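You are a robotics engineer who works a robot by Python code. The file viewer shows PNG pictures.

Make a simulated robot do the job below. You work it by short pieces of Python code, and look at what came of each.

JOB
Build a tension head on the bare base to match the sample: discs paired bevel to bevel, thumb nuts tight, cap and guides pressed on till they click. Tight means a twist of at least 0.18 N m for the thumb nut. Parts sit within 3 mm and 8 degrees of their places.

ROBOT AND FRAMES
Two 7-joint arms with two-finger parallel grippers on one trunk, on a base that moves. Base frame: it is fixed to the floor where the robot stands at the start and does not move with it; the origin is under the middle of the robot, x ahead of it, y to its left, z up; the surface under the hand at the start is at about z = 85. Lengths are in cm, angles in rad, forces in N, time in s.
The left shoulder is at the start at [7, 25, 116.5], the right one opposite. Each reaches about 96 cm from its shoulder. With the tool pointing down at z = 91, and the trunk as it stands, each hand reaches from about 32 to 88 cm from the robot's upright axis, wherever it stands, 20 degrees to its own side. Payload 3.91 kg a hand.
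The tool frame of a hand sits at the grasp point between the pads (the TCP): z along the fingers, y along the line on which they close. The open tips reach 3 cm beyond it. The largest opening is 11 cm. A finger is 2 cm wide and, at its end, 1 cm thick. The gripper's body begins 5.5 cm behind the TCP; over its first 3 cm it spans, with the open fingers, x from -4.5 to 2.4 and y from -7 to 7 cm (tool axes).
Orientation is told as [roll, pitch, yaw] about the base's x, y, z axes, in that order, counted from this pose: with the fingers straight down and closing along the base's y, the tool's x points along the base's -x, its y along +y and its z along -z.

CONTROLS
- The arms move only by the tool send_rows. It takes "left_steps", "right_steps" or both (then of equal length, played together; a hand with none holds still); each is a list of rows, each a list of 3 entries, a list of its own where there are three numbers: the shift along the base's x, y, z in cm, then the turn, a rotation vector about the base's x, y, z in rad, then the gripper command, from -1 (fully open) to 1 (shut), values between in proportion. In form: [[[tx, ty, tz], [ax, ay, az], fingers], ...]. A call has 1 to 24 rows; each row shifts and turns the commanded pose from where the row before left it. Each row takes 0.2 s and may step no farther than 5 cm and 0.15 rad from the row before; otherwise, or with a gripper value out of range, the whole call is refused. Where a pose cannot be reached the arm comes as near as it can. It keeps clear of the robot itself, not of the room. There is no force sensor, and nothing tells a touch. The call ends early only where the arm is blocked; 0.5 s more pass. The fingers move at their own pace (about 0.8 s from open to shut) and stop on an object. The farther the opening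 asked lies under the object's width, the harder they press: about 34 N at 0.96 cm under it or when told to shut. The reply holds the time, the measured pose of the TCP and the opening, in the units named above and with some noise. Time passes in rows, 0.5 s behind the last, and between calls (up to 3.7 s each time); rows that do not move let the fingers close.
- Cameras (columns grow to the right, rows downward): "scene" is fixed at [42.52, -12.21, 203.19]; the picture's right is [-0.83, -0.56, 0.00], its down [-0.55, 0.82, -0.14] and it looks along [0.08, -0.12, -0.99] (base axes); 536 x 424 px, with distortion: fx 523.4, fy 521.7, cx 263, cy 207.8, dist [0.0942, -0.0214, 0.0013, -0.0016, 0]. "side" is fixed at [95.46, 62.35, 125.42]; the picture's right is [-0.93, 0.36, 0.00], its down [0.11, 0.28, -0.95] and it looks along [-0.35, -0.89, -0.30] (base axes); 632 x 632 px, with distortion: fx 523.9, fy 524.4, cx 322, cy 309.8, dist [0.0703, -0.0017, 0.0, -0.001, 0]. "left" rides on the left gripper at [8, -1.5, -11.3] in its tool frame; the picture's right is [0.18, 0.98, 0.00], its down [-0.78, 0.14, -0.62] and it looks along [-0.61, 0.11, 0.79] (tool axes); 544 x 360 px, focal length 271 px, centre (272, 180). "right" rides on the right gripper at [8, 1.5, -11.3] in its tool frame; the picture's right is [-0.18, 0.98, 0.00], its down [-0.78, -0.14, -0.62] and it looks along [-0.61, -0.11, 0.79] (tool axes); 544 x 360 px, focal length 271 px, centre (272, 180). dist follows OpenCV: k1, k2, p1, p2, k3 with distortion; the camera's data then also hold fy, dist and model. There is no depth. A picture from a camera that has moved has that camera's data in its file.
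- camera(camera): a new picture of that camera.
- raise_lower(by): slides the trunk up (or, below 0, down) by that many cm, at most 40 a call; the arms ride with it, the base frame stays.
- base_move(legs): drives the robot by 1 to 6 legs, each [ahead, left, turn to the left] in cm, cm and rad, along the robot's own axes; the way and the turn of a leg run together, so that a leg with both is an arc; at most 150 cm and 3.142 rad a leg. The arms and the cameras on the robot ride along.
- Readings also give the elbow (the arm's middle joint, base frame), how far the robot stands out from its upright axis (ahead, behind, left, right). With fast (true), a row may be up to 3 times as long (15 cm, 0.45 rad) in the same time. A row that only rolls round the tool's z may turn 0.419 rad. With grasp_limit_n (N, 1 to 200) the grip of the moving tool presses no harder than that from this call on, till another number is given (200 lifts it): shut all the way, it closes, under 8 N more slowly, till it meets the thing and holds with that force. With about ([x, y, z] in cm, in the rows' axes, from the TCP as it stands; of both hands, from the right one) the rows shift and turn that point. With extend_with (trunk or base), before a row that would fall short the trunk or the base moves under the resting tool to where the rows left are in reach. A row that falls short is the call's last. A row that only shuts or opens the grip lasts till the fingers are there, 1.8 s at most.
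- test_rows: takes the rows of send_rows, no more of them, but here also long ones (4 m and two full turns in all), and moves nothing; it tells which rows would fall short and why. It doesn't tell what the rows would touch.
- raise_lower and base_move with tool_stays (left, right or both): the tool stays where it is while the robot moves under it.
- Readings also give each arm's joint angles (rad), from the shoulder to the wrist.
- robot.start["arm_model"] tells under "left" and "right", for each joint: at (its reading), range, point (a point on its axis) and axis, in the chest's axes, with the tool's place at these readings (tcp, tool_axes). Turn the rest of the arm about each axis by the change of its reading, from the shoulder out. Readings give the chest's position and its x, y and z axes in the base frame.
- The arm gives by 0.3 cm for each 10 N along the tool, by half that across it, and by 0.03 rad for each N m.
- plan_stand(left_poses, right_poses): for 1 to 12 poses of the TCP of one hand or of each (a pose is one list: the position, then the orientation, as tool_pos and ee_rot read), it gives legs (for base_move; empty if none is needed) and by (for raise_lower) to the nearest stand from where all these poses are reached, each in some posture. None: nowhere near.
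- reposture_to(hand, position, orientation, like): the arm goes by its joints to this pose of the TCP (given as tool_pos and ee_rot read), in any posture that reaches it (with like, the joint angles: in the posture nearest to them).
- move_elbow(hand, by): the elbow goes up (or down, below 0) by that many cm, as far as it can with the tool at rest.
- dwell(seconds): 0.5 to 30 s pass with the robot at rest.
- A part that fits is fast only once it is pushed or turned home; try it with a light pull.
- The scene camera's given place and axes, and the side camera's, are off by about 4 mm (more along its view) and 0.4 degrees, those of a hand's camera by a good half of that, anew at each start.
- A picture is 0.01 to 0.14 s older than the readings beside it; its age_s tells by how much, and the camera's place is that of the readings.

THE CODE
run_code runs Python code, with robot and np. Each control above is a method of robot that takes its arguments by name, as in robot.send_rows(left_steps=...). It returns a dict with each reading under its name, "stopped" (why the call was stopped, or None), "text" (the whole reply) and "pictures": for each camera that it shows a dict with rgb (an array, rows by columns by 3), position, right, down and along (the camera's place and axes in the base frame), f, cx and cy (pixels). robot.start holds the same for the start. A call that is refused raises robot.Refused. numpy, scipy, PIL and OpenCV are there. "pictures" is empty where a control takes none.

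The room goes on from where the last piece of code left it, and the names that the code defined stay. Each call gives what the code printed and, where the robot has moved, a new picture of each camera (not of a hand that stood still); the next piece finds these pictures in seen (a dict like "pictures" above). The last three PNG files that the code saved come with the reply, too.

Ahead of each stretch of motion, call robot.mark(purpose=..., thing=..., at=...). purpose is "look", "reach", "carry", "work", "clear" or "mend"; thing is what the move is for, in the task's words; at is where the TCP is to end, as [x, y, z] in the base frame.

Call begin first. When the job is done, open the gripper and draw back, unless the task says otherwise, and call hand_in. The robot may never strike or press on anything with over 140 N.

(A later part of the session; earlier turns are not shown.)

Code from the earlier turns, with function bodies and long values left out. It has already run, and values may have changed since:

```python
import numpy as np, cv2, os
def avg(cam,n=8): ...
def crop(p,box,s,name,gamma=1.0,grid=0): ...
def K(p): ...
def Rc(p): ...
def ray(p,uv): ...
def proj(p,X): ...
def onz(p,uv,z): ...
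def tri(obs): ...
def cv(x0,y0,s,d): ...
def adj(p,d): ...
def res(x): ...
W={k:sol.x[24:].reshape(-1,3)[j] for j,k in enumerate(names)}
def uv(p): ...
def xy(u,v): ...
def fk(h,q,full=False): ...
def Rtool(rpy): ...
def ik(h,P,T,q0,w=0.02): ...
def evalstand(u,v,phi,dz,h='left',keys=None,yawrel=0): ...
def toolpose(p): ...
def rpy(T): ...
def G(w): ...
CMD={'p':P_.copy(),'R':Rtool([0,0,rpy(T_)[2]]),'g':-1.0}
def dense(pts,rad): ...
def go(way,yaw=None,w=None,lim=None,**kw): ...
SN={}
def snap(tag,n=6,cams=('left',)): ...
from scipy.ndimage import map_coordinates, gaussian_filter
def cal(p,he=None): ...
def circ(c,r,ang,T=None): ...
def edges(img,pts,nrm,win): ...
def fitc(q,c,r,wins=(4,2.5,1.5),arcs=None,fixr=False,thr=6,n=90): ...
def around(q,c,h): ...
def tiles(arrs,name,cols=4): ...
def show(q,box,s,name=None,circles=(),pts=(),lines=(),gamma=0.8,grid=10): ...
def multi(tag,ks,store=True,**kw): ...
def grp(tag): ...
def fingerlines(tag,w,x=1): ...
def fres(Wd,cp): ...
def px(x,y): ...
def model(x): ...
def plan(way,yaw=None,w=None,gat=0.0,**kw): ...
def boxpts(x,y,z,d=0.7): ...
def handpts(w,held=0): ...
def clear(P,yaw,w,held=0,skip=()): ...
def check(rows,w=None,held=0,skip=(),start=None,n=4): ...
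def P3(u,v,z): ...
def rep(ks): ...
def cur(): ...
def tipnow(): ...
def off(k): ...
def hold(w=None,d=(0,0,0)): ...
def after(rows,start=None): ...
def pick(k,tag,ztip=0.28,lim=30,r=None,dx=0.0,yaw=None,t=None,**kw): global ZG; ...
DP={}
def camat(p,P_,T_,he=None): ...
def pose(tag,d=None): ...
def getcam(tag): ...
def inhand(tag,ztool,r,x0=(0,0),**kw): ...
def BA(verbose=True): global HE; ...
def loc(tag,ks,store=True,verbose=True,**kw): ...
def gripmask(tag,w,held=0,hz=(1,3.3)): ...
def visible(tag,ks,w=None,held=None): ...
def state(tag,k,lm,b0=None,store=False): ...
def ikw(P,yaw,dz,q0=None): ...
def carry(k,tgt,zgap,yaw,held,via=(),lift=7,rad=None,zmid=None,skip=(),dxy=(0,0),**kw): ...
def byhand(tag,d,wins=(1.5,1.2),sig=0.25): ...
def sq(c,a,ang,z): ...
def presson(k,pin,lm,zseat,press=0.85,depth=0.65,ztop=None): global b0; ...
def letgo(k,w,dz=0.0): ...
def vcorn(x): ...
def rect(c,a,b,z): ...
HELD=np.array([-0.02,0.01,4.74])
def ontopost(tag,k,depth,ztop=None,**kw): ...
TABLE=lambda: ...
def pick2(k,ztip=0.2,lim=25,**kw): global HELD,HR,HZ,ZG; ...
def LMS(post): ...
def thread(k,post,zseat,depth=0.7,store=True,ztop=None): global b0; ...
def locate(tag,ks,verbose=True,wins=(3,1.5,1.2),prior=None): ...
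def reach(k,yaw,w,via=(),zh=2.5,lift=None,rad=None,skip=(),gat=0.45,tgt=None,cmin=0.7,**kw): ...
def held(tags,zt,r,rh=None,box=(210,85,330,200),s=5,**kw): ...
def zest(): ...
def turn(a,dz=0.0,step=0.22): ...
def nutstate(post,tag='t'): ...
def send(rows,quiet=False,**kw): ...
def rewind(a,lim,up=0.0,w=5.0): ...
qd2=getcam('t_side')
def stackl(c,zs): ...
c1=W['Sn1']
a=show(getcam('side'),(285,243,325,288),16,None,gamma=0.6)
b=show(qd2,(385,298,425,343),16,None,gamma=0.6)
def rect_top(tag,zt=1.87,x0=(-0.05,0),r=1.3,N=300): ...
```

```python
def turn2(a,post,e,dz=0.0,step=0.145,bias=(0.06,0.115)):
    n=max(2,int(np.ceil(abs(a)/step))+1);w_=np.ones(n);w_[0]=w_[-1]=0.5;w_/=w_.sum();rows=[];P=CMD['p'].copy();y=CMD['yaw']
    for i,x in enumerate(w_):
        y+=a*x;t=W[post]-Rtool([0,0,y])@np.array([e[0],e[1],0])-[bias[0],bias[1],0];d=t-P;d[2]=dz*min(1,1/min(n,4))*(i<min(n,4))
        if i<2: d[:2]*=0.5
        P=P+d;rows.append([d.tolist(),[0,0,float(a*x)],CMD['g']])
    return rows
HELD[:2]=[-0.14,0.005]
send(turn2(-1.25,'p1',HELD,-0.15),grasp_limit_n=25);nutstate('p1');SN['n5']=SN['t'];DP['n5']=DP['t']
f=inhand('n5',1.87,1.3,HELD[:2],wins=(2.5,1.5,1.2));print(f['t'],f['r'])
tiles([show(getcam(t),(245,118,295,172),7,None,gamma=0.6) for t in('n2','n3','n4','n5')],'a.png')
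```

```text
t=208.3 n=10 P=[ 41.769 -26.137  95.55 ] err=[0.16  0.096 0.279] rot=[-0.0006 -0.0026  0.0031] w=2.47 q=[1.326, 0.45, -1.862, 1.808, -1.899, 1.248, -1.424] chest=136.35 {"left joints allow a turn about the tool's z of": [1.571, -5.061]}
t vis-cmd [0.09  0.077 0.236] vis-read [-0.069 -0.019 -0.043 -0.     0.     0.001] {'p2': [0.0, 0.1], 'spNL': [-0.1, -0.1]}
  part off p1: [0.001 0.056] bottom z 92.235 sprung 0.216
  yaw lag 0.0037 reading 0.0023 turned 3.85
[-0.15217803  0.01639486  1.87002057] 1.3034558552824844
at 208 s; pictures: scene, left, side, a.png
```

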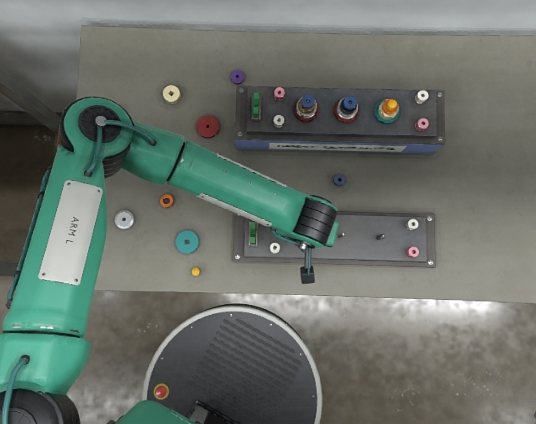

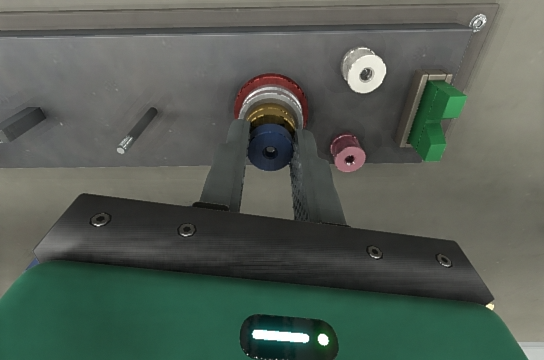

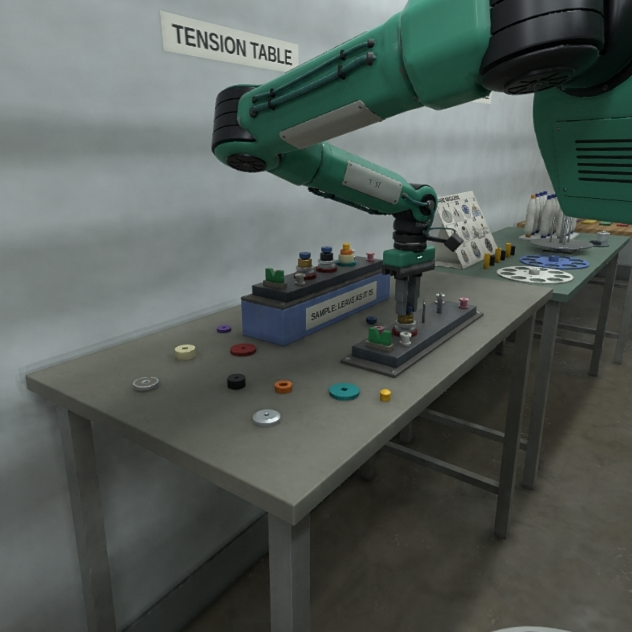

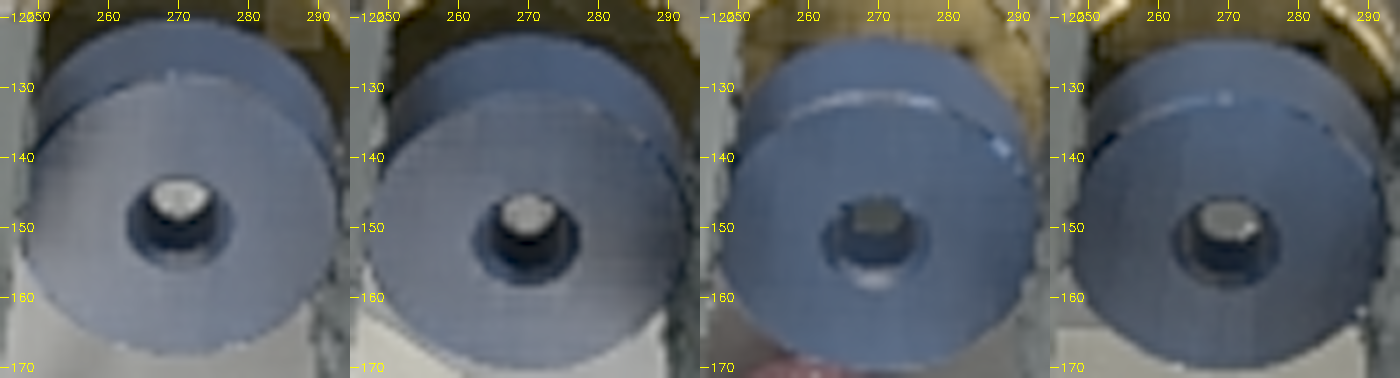

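```python
HELD[:2]=[-0.145,0.005]
send(turn2(-1.3,'p1',HELD,0.0));nutstate('p1');SN['n6']=SN['t'];DP['n6']=DP['t']
f=inhand('n6',1.87,1.3,HELD[:2],wins=(2.5,1.5,1.2));print(f['t'],f['r'])
tiles([show(getcam(t),(245,118,295,172),7,None,gamma=0.6) for t in('n3','n4','n5','n6')],'a.png')
```

```text
t=210.7 n=10 P=[ 41.759 -26.277  95.492] err=[-0.019 -0.006  0.221] rot=[-0.0006 -0.0029 -0.0037] w=2.47 q=[1.424, 0.419, -1.993, 1.803, -1.836, 1.138, -2.704] chest=136.73 {"left joints allow a turn about the tool's z of": [0.349, -6.283]}
t vis-cmd [0.028 0.07  0.22 ] vis-read [ 0.046  0.076 -0.     0.     0.    -0.   ] {'spFL': [0.0, -0.1], 'nut2': [-0.1, 0.1]}
  part off p1: [-0.061  0.018] bottom z 92.22 sprung 0.2
  yaw lag -0.0039 reading -0.0047 turned 5.15
[-0.20197973  0.00248276  1.87016411] 1.2818288282037094
at 211 s; pictures: scene, left, side, a.png
```

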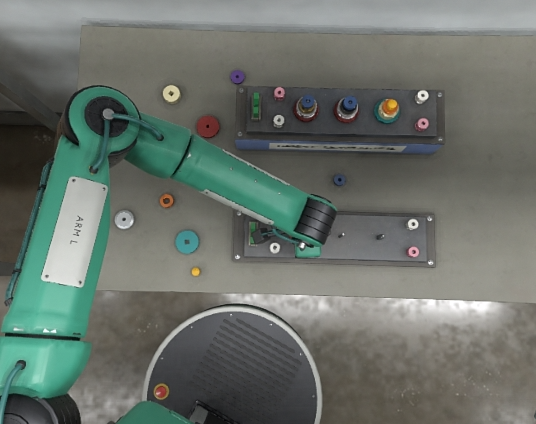

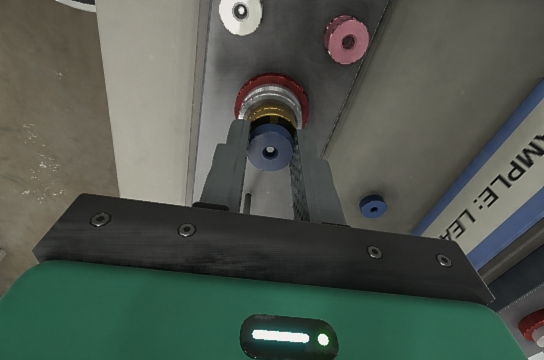

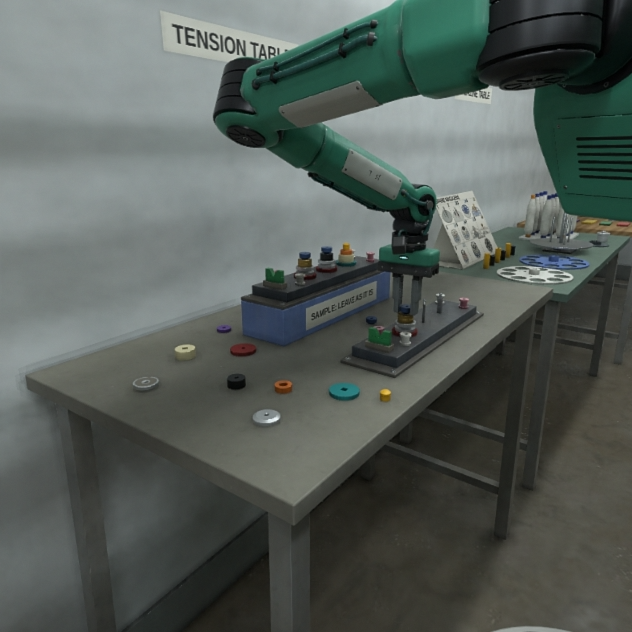

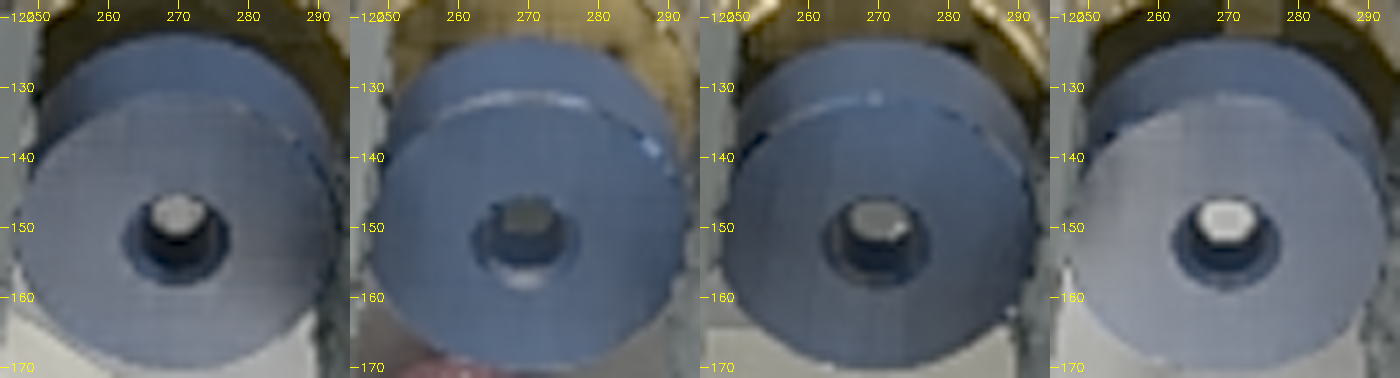

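```python
def rewind(a,lim,post,up=0.0,w=5.0,bias=(0.13,0.06)):
    g=G(w);rows=[[[0,0,up],[0,0,0],CMD['g']]] if up else []
    d=W[post]-[bias[0],bias[1],0]-CMD['p'];d[2]=0
    rows+=[[[0,0,0],[0,0,0],g]]
    n=int(np.ceil(a/0.41))+1;w_=np.ones(n);w_[0]=w_[-1]=0.5;w_/=w_.sum()
    rows+=[[[0,0,0],[0,0,float(a*x)],g] for x in w_]+[[d.tolist(),[0,0,0],g],[[0,0,0],[0,0,0],g],[[0,0,0],[0,0,0],1.0]]
    return send(rows,grasp_limit_n=lim)
def nutoff(tag='t'):
    q=getcam(tag);f=inhand(tag,HELD[2]-1.4,0.43,HELD[:2],wins=(3,2,1.2));g=inhand(tag,HELD[2]-1.4,1.3,f['t'][:2],wins=(1.5,1.2),arcs=[(20,160)],fixr=True)
    print('  nut in hand',f['t'].round(3),round(f['r'],3),g['t'].round(3));return (f['t'][:2]+g['t'][:2])/2
rewind(5.1,25,'p1',0.17);YS=CMD['yaw'];nutstate('p1');SN['n7']=SN['t'];DP['n7']=DP['t'];HELD[:2]=[0,0];HELD[:2]=nutoff()
send(turn2(-1.6,'p1',HELD,-0.15));nutstate('p1');SN['n8']=SN['t'];DP['n8']=DP['t'];nutoff()
tiles([show(getcam(t),(245,118,295,172),7,None,gamma=0.6) for t in('n5','n6','n7','n8')],'a.png')
```

```text
t=215.8 n=19 P=[ 41.587 -26.268  95.426] err=[-0.006  0.039 -0.015] rot=[-0.0003  0.0004 -0.0006] w=2.47 q=[0.932, 0.468, -1.377, 1.805, -2.149, 1.583, 2.204] chest=136.56 {"left joints allow a turn about the tool's z of": [5.411, -1.222]}
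t vis-cmd [0.034 0.103 0.004] vis-read [ 0.04   0.064  0.019 -0.001  0.001  0.001] {'p2': [0.1, -0.5], 'spFL': [-0.4, 0.3], 'spNL': [-0.1, -0.4], 'spFR': [0.3, -0.0], 'nut2': [0.1, 0.6]}
  part off p1: [-0.128 -0.214] bottom z 92.173 sprung -0.016
  yaw lag 0.0004 reading -0.0007 turned 0.0
  nut in hand [-0.086  0.028  1.873] 0.43 [-0.051  0.026  1.873]
t=218.8 n=13 P=[ 41.647 -26.197  95.414] err=[-0.002  0.237  0.123] rot=[ 0.0023 -0.0051  0.0026] w=2.47 q=[1.124, 0.48, -1.614, 1.798, -2.016, 1.426, 0.691] chest=136.5 {"left joints allow a turn about the tool's z of": [3.84, -2.967]}
t vis-cmd [0.088 0.22  0.133] vis-read [ 0.09  -0.017  0.011 -0.    -0.    -0.   ] {'spNL': [-0.1, 0.0]}
  part off p1: [ 0.092 -0.088] bottom z 92.153 sprung 0.113
  yaw lag 0.0025 reading 0.0003 turned 1.6
  nut in hand [-0.104  0.028  1.873] 0.434 [-0.068  0.017  1.872]
at 219 s; pictures: scene, left, side, a.png
```

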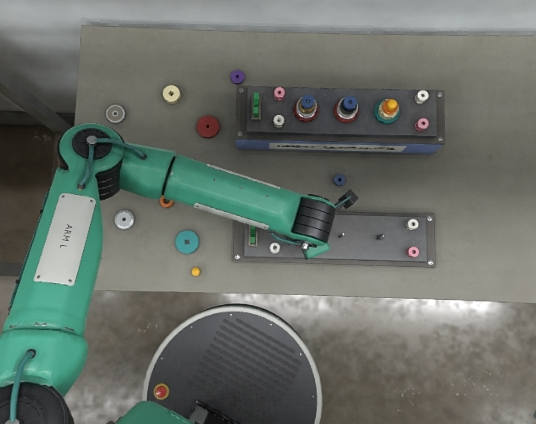

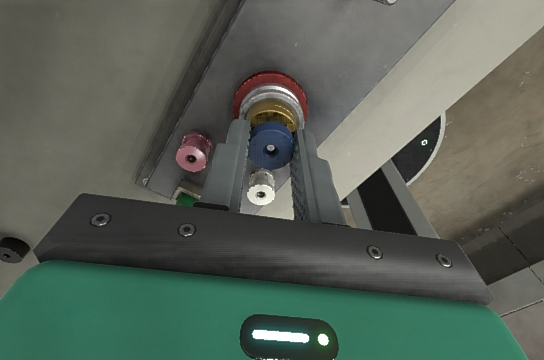

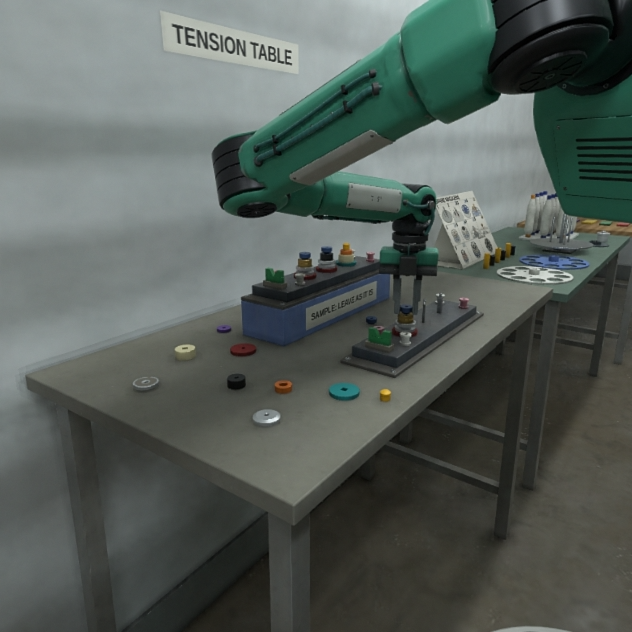

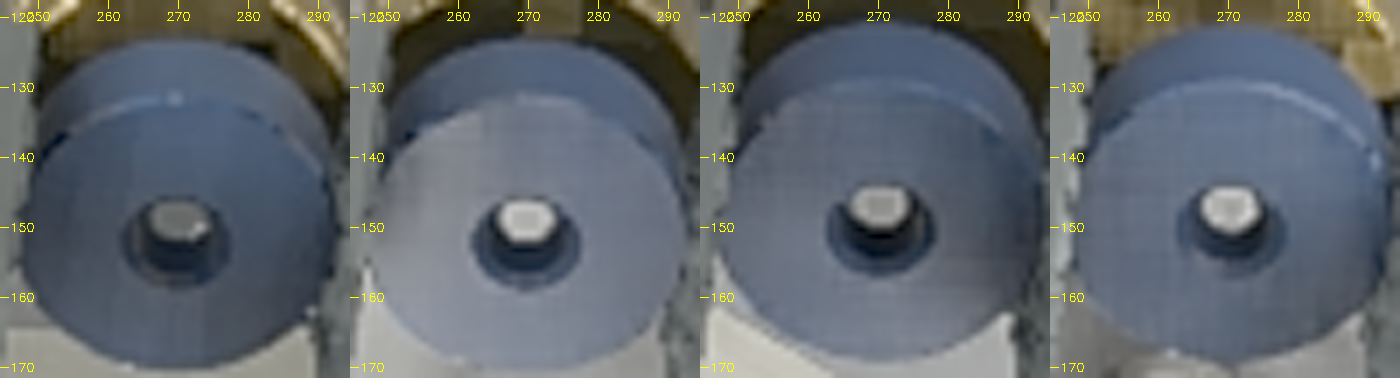

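```python
send(turn2(-1.7,'p1',HELD,-0.05));nutstate('p1');SN['n9']=SN['t'];DP['n9']=DP['t'];nutoff()
tiles([show(getcam(t),(245,118,295,172),7,None,gamma=0.6) for t in('n6','n7','n8','n9')],'a.png')
```

```text
t=221.8 n=13 P=[ 41.714 -26.294  95.4  ] err=[0.12  0.044 0.158] rot=[-0.0003 -0.0025  0.0012] w=2.47 q=[1.295, 0.456, -1.824, 1.801, -1.916, 1.278, -0.941] chest=136.46 {"left joints allow a turn about the tool's z of": [2.094, -4.538]}
t vis-cmd [0.156 0.066 0.152] vis-read [ 0.036  0.021 -0.007  0.001 -0.     0.001] {'p2': [0.1, 0.0], 'spNL': [-0.2, 0.0], 'teal': [0.3, -0.0], 'nut2': [-0.1, -0.1]}
  part off p1: [0.059 0.099] bottom z 92.121 sprung 0.132
  yaw lag 0.0019 reading -0.0017 turned 3.3
  nut in hand [-0.103  0.033  1.873] 0.445 [-0.07   0.026  1.872]
at 222 s; pictures: scene, left, side, a.png
```

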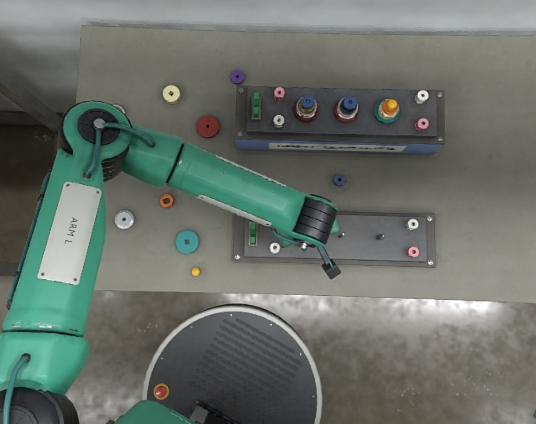

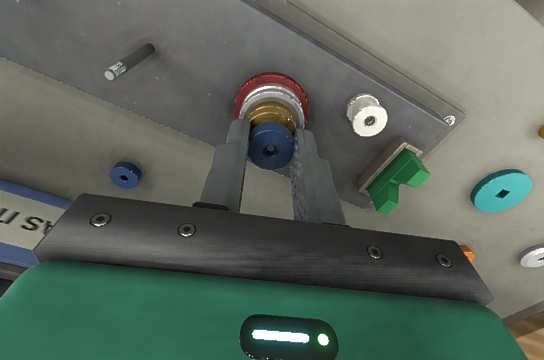

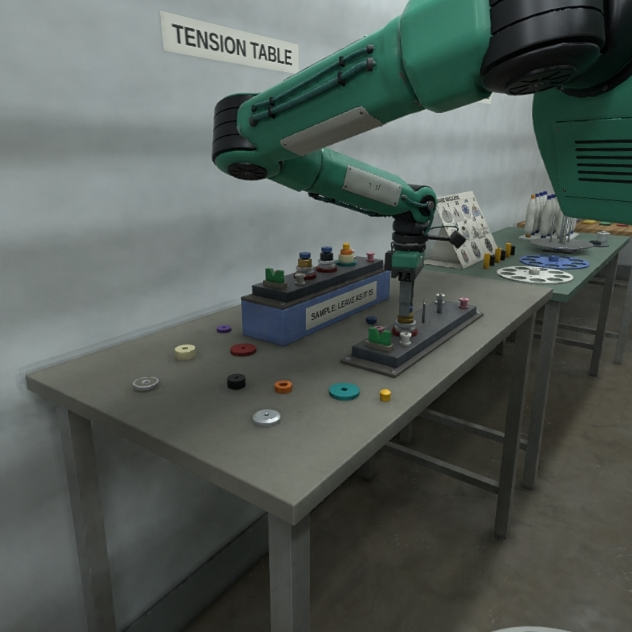

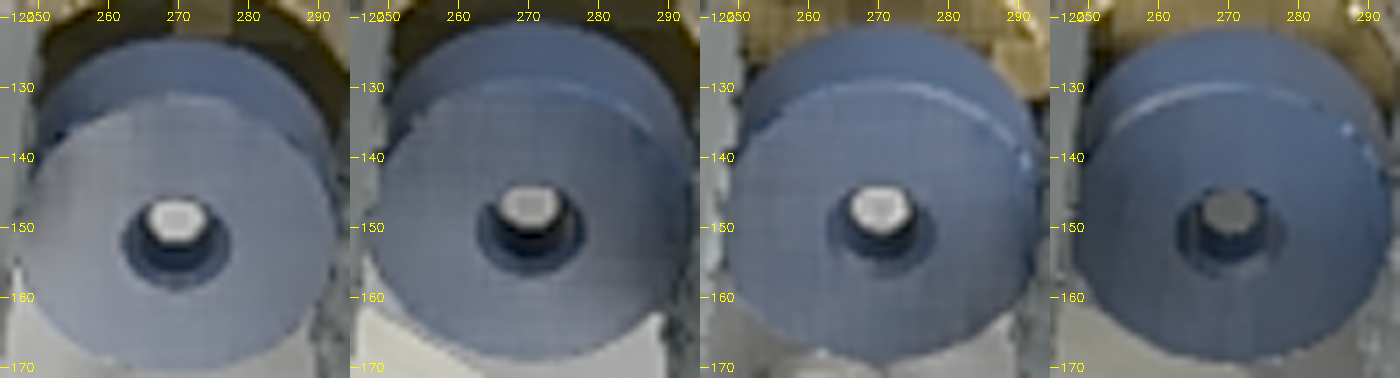

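```python
send(turn2(-1.8,'p1',HELD,-0.06));nutstate('p1');SN['n10']=SN['t'];DP['n10']=DP['t'];nutoff()
tiles([show(getcam(t),(245,118,295,172),7,None,gamma=0.6) for t in('n6','n8','n9','n10')],'a.png')
snap('t',10,('side',));qd2=getcam('t_side')
a=show(getcam('side'),(285,243,325,288),16,None,gamma=0.6);b=show(qd2,(385,298,425,343),16,None,gamma=0.6);tiles([a,b],'b.png')
```

```text
t=224.9 n=14 P=[ 41.677 -26.256  95.278] err=[-0.026  0.044  0.096] rot=[-0.001  -0.0024  0.0008] w=2.47 q=[1.428, 0.414, -2.0, 1.801, -1.838, 1.131, -2.695] chest=136.6 {"left joints allow a turn about the tool's z of": [0.349, -6.283]}
t vis-cmd [-0.036  0.013  0.105] vis-read [-0.01  -0.031  0.009 -0.    -0.    -0.   ] {'spFL': [0.0, 0.0]}
  part off p1: [-0.144  0.033] bottom z 92.014 sprung 0.085
  yaw lag 0.0007 reading -0.0027 turned 5.1
  nut in hand [-0.118  0.032  1.873] 0.433 [-0.1    0.01   1.873]
at 225 s; pictures: scene, left, side, a.png, b.png
```

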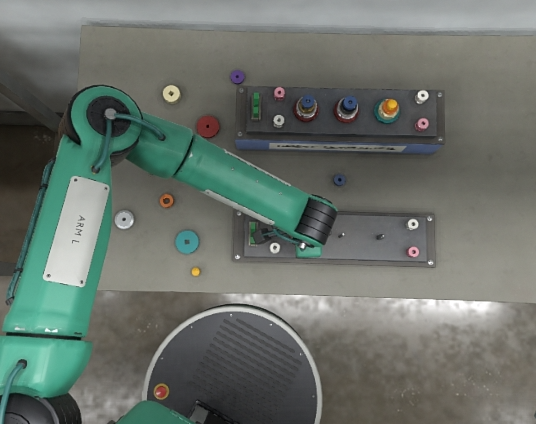

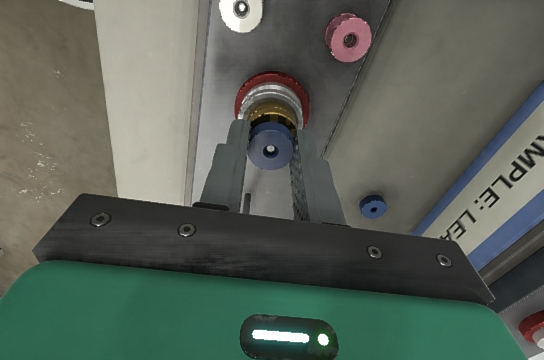

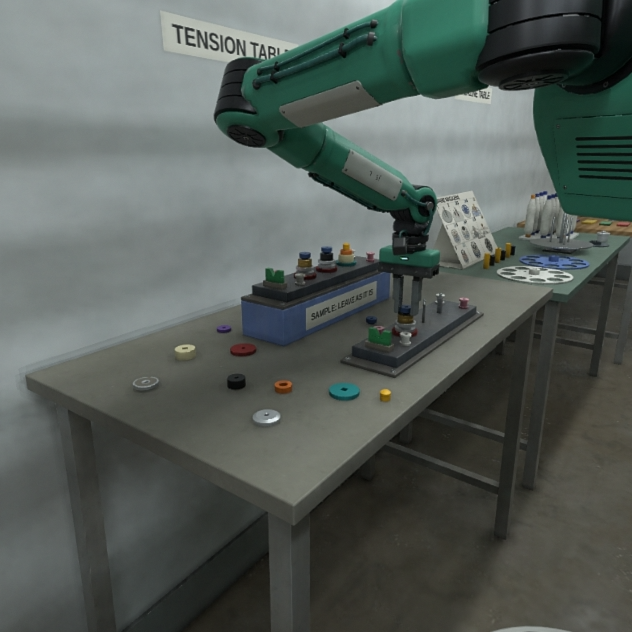

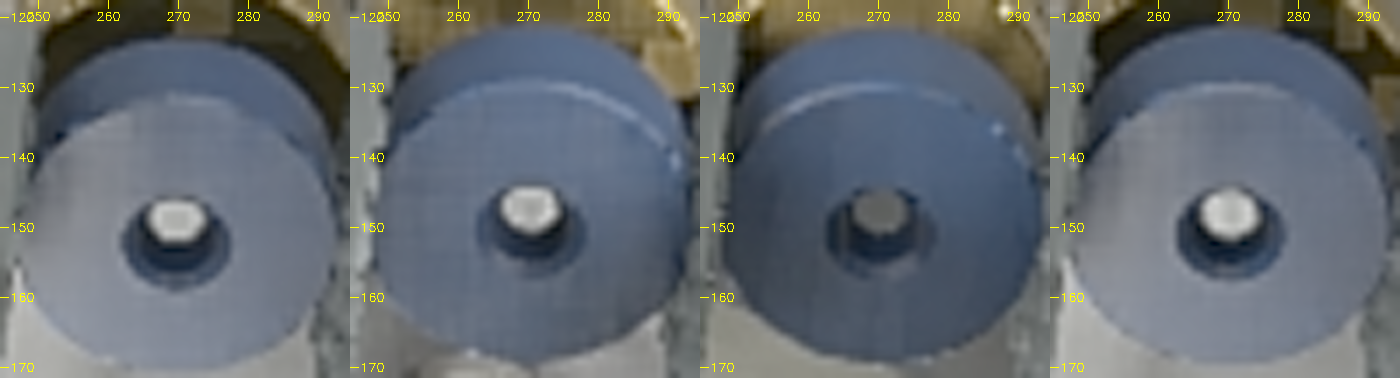

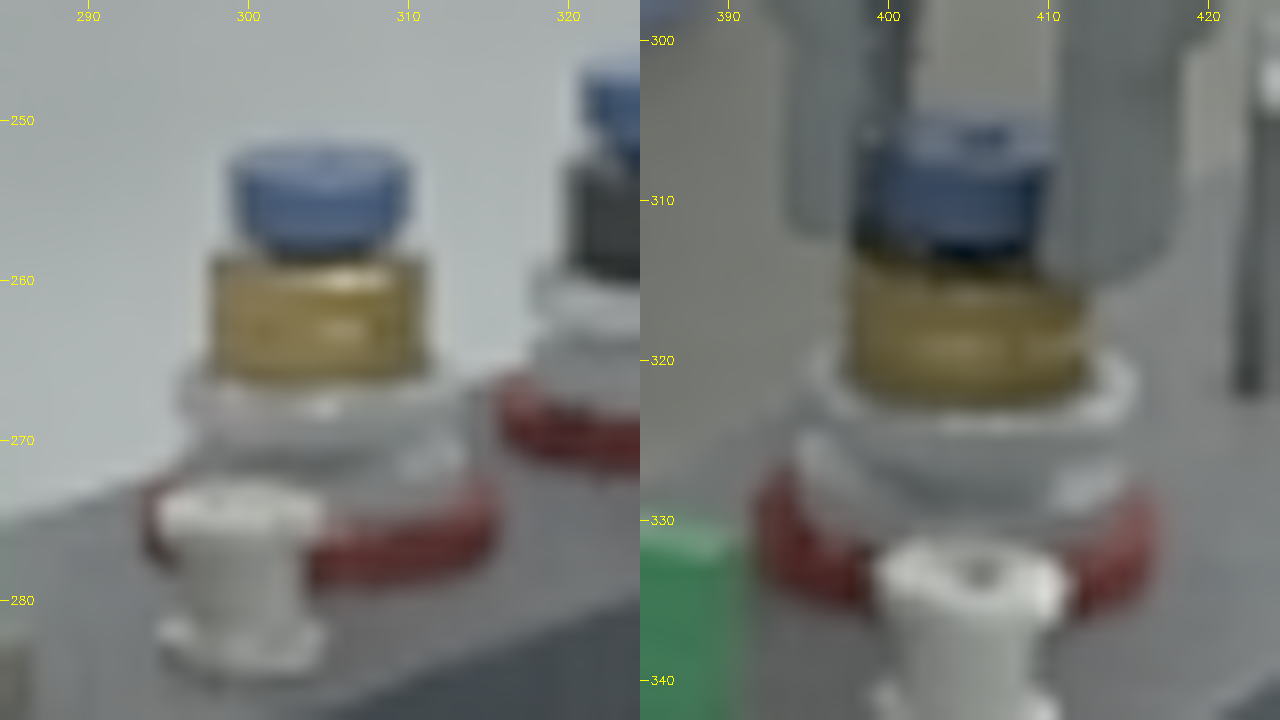

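```python
cnt=10
def stroke(a,post,dz,lim=None):
    global cnt
    e=np.linalg.norm(HELD[:2])
    rows=turn2(a,post,HELD,dz) if e>0.07 else ([[[0,0,dz],[0,0,0],CMD['g']]] if dz else [])+turn(a,0,0.26)
    send(rows,**({'grasp_limit_n':lim} if lim else {}));z,lag=nutstate(post);cnt+=1;SN['n%d'%cnt]=SN['t'];DP['n%d'%cnt]=DP['t'];o=nutoff()
    return z,lag,o
def regrip(a,post,up,lim=20,bias=(0.09,0.08)):
    global cnt,YS
    rewind(a,lim,post,up,bias=bias);YS=CMD['yaw'];nutstate(post);cnt+=1;SN['n%d'%cnt]=SN['t'];DP['n%d'%cnt]=DP['t'];HELD[:2]=[0,0];HELD[:2]=nutoff()
def lastn(n=4): tiles([show(getcam('n%d'%i),(245,118,295,172),7,None,gamma=0.6) for i in range(cnt-n+1,cnt+1)],'a.png')
regrip(5.1,'p1',0.24)
z,lag,o=stroke(-2.55,'p1',-0.2)
if lag<0.008 and np.linalg.norm(o-HELD[:2])<0.05: z,lag,o=stroke(-2.55,'p1',0)
lastn()
```

```text
t=230.2 n=19 P=[ 41.497 -26.32   95.374] err=[-0.137  0.007 -0.047] rot=[-0.0033  0.0026 -0.0008] w=2.47 q=[0.932, 0.464, -1.377, 1.799, -2.149, 1.588, 2.203] chest=136.53 {"left joints allow a turn about the tool's z of": [5.411, -1.222]}
t vis-cmd [ 0.007  0.096 -0.009] vis-read [0.143 0.089 0.038 0.    0.    0.   ] {'p2': [0.1, -0.5], 'spNL': [-0.2, 0.1], 'spFR': [0.0, 0.2]}
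  part off p1: [-0.103 -0.105] bottom z 92.139 sprung -0.029
  yaw lag -0.0004 reading -0.0027 turned 0.0
  nut in hand [-0.049  0.021  1.872] 0.428 [-0.004  0.013  1.873]
t=233.0 n=12 P=[ 41.765 -26.153  95.538] err=[0.132 0.174 0.316] rot=[-0.0022  0.0011  0.0107] w=2.47 q=[1.225, 0.473, -1.74, 1.806, -1.962, 1.337, -0.206] chest=136.42 {"left joints allow a turn about the tool's z of": [2.793, -3.84]}
t vis-cmd [0.117 0.172 0.313] vis-read [-0.014 -0.002 -0.004  0.     0.    -0.   ] {'nut2': [0.0, -0.0]}
  part off p1: [ 0.097 -0.061] bottom z 92.262 sprung 0.293
  yaw lag 0.0107 reading 0.0083 turned 2.55
  nut in hand [-0.049  0.019  1.872] 0.434 [-0.027  0.014  1.873]
at 233 s; pictures: scene, left, side, a.png
```

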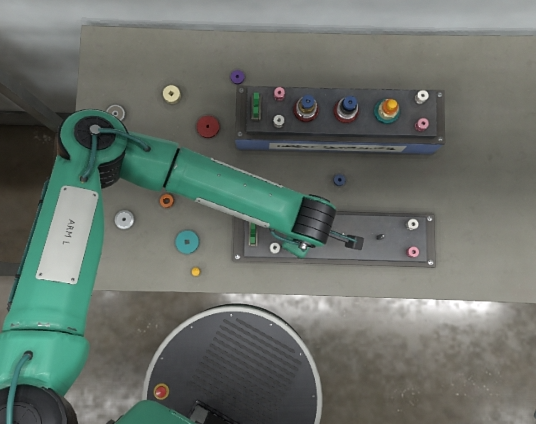

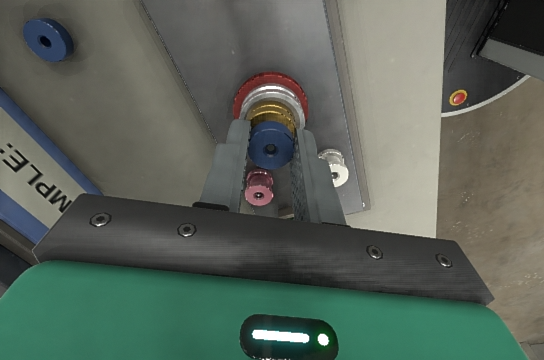

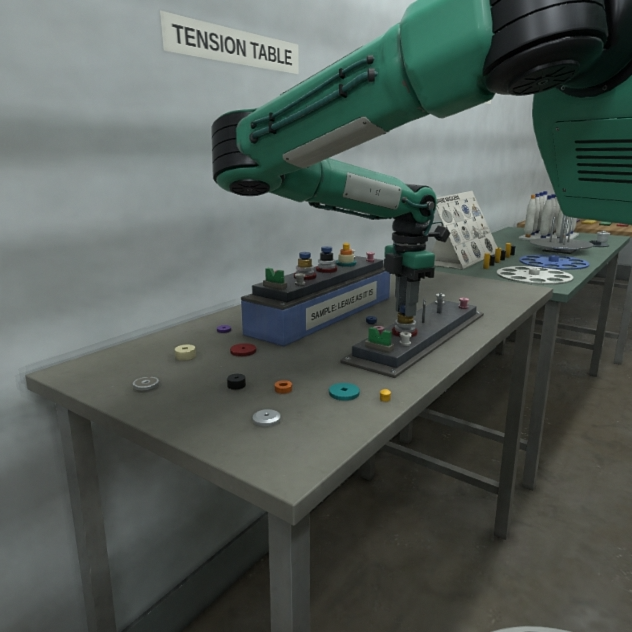

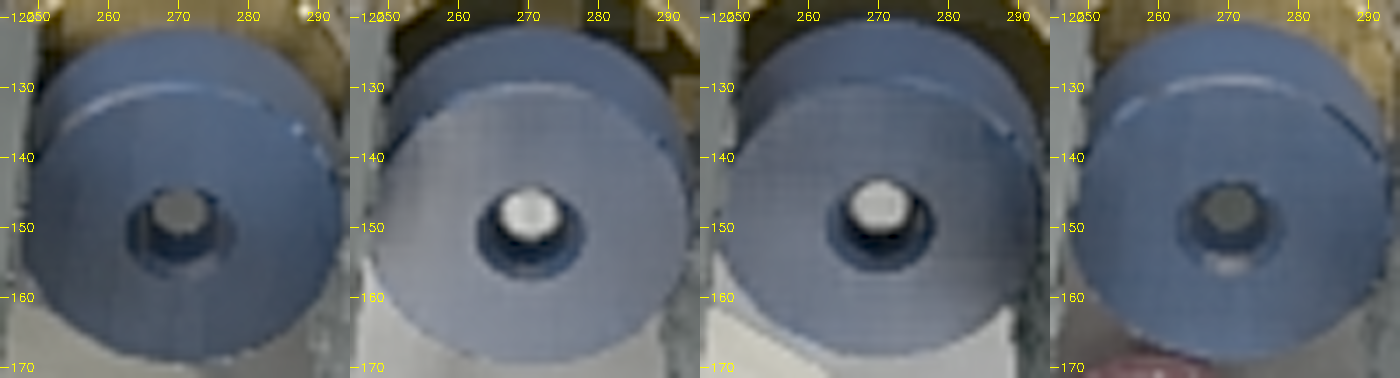

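```python
send(turn(-0.6,0,0.15));nutstate('p1');cnt+=1;SN['n%d'%cnt]=SN['t'];DP['n%d'%cnt]=DP['t'];nutoff();lastn()
```

```text
t=234.2 n=5 P=[ 41.711 -26.291  95.432] err=[0.077 0.036 0.21 ] rot=[-0.0034  0.0004  0.0066] w=2.47 q=[1.278, 0.463, -1.803, 1.803, -1.929, 1.288, -0.792] chest=136.42 {"left joints allow a turn about the tool's z of": [2.269, -4.363]}
t vis-cmd [0.145 0.052 0.163] vis-read [ 0.068  0.017 -0.047  0.001 -0.001 -0.001] {'p2': [0.1, -0.0], 'spNL': [-0.3, 0.0], 'nut2': [-0.1, -0.1], 'cap': [0.1, 0.1]}
  part off p1: [0.052 0.072] bottom z 92.112 sprung 0.143
  yaw lag 0.0058 reading 0.0043 turned 3.15
  nut in hand [-0.059 -0.056  1.873] 0.362 [0.006 0.02  1.872]
at 234 s; pictures: scene, left, side, a.png
```

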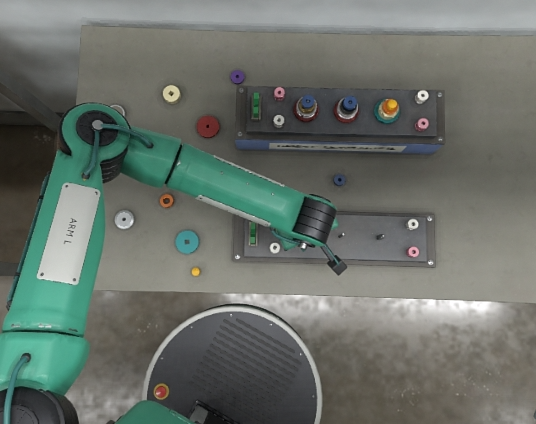

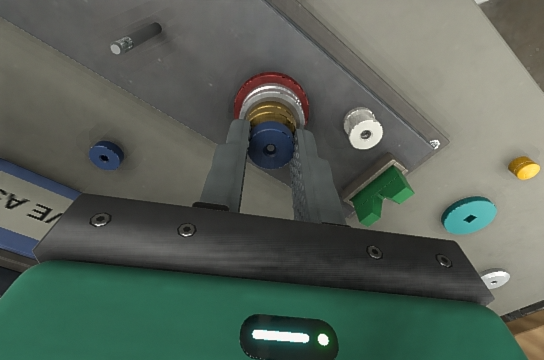

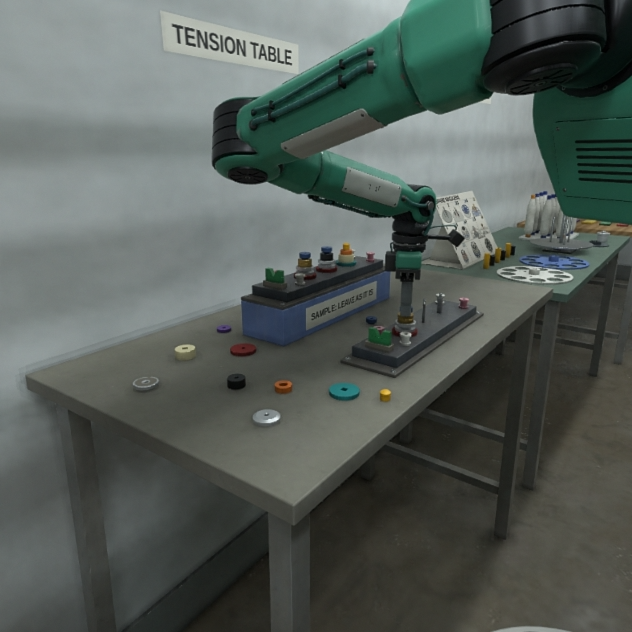

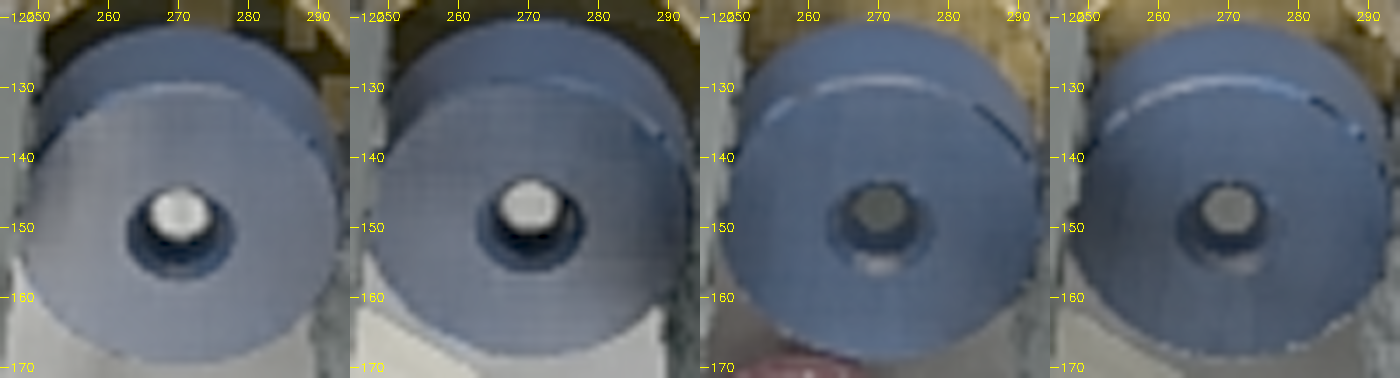

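```python
send(turn(-1.95,-0.05,0.2));nutstate('p1');cnt+=1;SN['n%d'%cnt]=SN['t'];DP['n%d'%cnt]=DP['t'];nutoff();lastn()
snap('t',10,('side',));qd2=getcam('t_side')
a=show(getcam('side'),(285,243,325,288),16,None,gamma=0.6);b=show(qd2,(385,298,425,343),16,None,gamma=0.6);tiles([a,b],'b.png')
```

```text
t=236.8 n=11 P=[ 41.622 -26.223  95.195] err=[-0.012  0.104  0.023] rot=[-0.001  -0.002   0.0061] w=2.47 q=[1.426, 0.412, -1.997, 1.798, -1.836, 1.134, -2.691] chest=136.7 {"left joints allow a turn about the tool's z of": [0.349, -6.283]}
t vis-cmd [0.024 0.034 0.164] vis-read [ 0.035 -0.07   0.141 -0.001 -0.     0.   ] {'spFL': [-0.0, -0.0], 'nut2': [0.2, 0.1]}
  part off p1: [-0.114  0.022] bottom z 92.063 sprung 0.144
  yaw lag 0.0065 reading 0.0043 turned 5.1
  nut in hand [-0.061  0.023  1.873] 0.43 [-0.032  0.01   1.872]
at 237 s; pictures: scene, left, side, a.png, b.png
```

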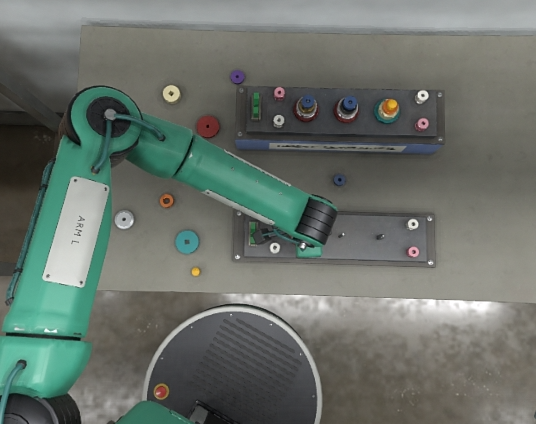

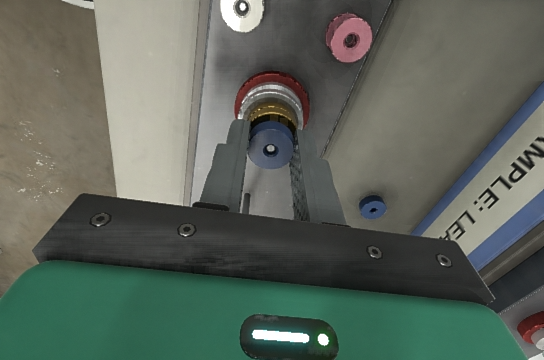

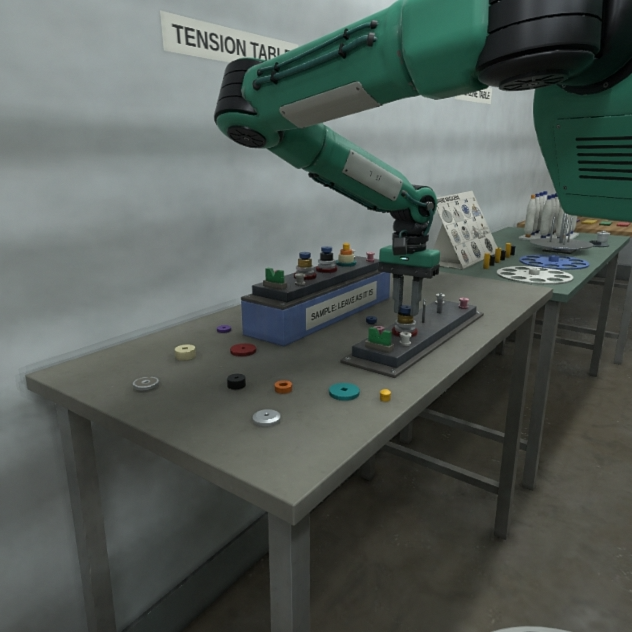

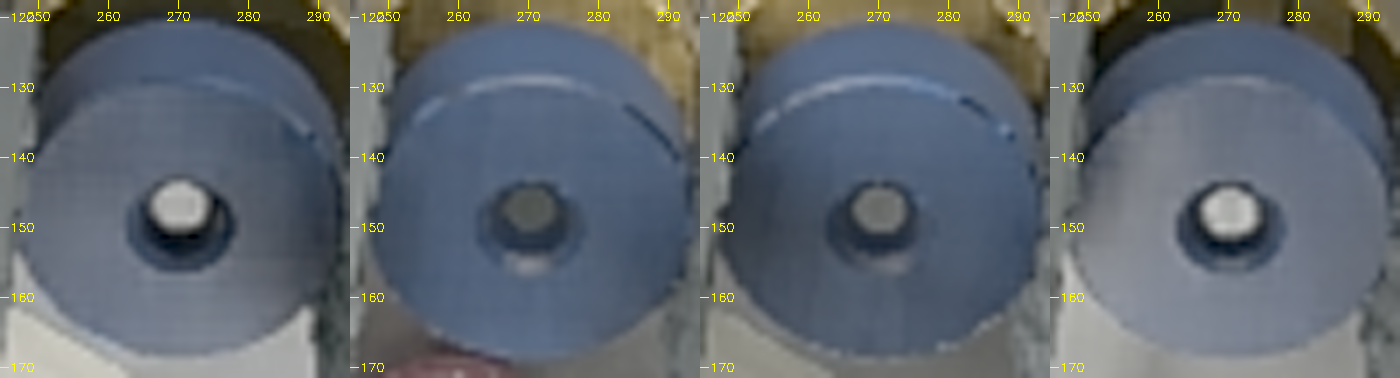

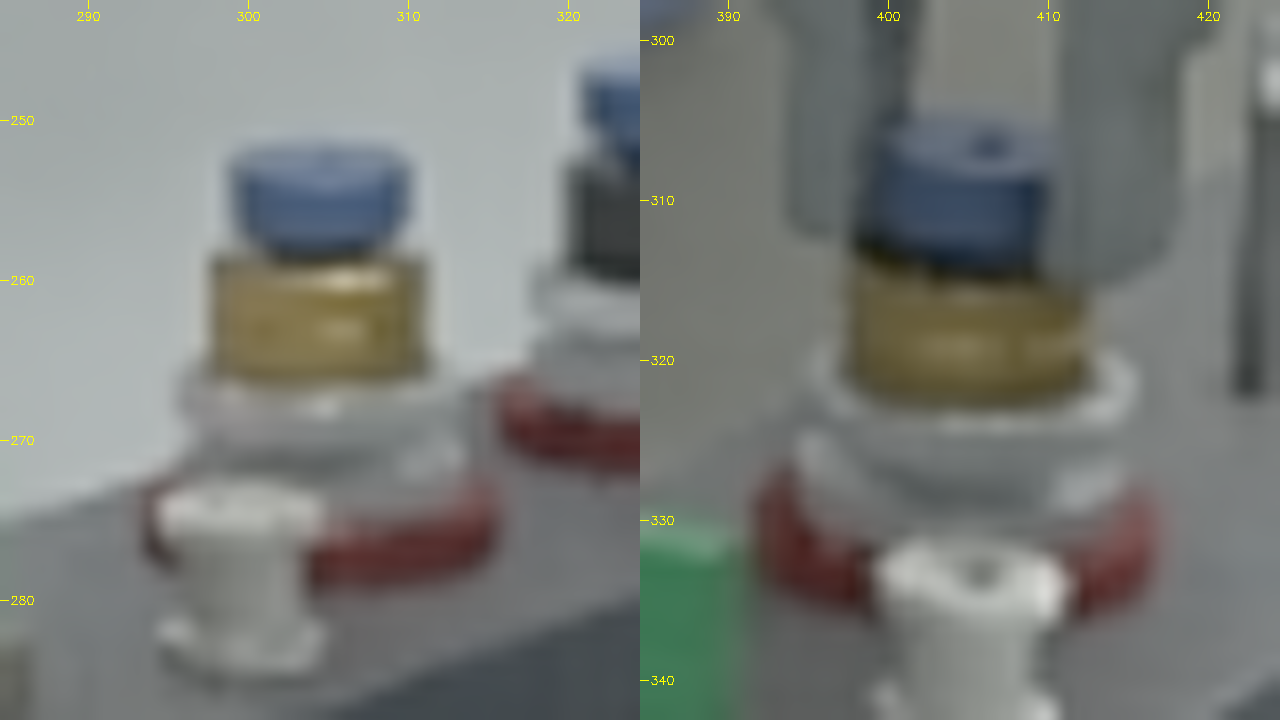

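```python
regrip(5.1,'p1',0.16,bias=(0.05,0.09))
z,lag,o=stroke(-1.8,'p1',-0.18)
lastn()
```

```text
t=241.6 n=19 P=[ 41.741 -26.27   95.294] err=[ 0.067  0.067 -0.037] rot=[-0.0011 -0.0007  0.0028] w=2.49 q=[0.937, 0.469, -1.386, 1.801, -2.142, 1.576, 2.21] chest=136.51 {"left joints allow a turn about the tool's z of": [5.411, -1.222]}
t vis-cmd [ 0.021  0.089 -0.048] vis-read [-0.046  0.022 -0.011 -0.    -0.     0.001] {'p2': [0.1, -0.5], 'spFL': [-0.5, 0.1], 'spNL': [0.1, -0.0], 'spFR': [0.0, -0.1], 'nut2': [0.2, 0.2]}
  part off p1: [-0.05  -0.033] bottom z 92.01 sprung -0.068
  yaw lag 0.0039 reading 0.0033 turned 0.0
  nut in hand [ 0.01  -0.005  1.873] 0.212 [-0.114  0.013  1.873]
t=243.8 n=9 P=[ 41.598 -26.24   95.2  ] err=[-0.076  0.097  0.048] rot=[ 0.0004  0.0014 -0.0016] w=2.48 q=[1.15, 0.48, -1.651, 1.803, -2.005, 1.398, 0.503] chest=136.48 {"left joints allow a turn about the tool's z of": [3.665, -3.142]}
t vis-cmd [-0.076  0.097  0.048] vis-read [0. 0. 0. 0. 0. 0.] {}
  part off p1: [-0.058 -0.089] bottom z 91.927 sprung 0.028
  yaw lag -0.0016 reading -0.0027 turned 1.8
  nut in hand [-0.006  0.001  1.873] 0.207 [-0.129  0.008  1.872]
at 244 s; pictures: scene, left, side, a.png
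```

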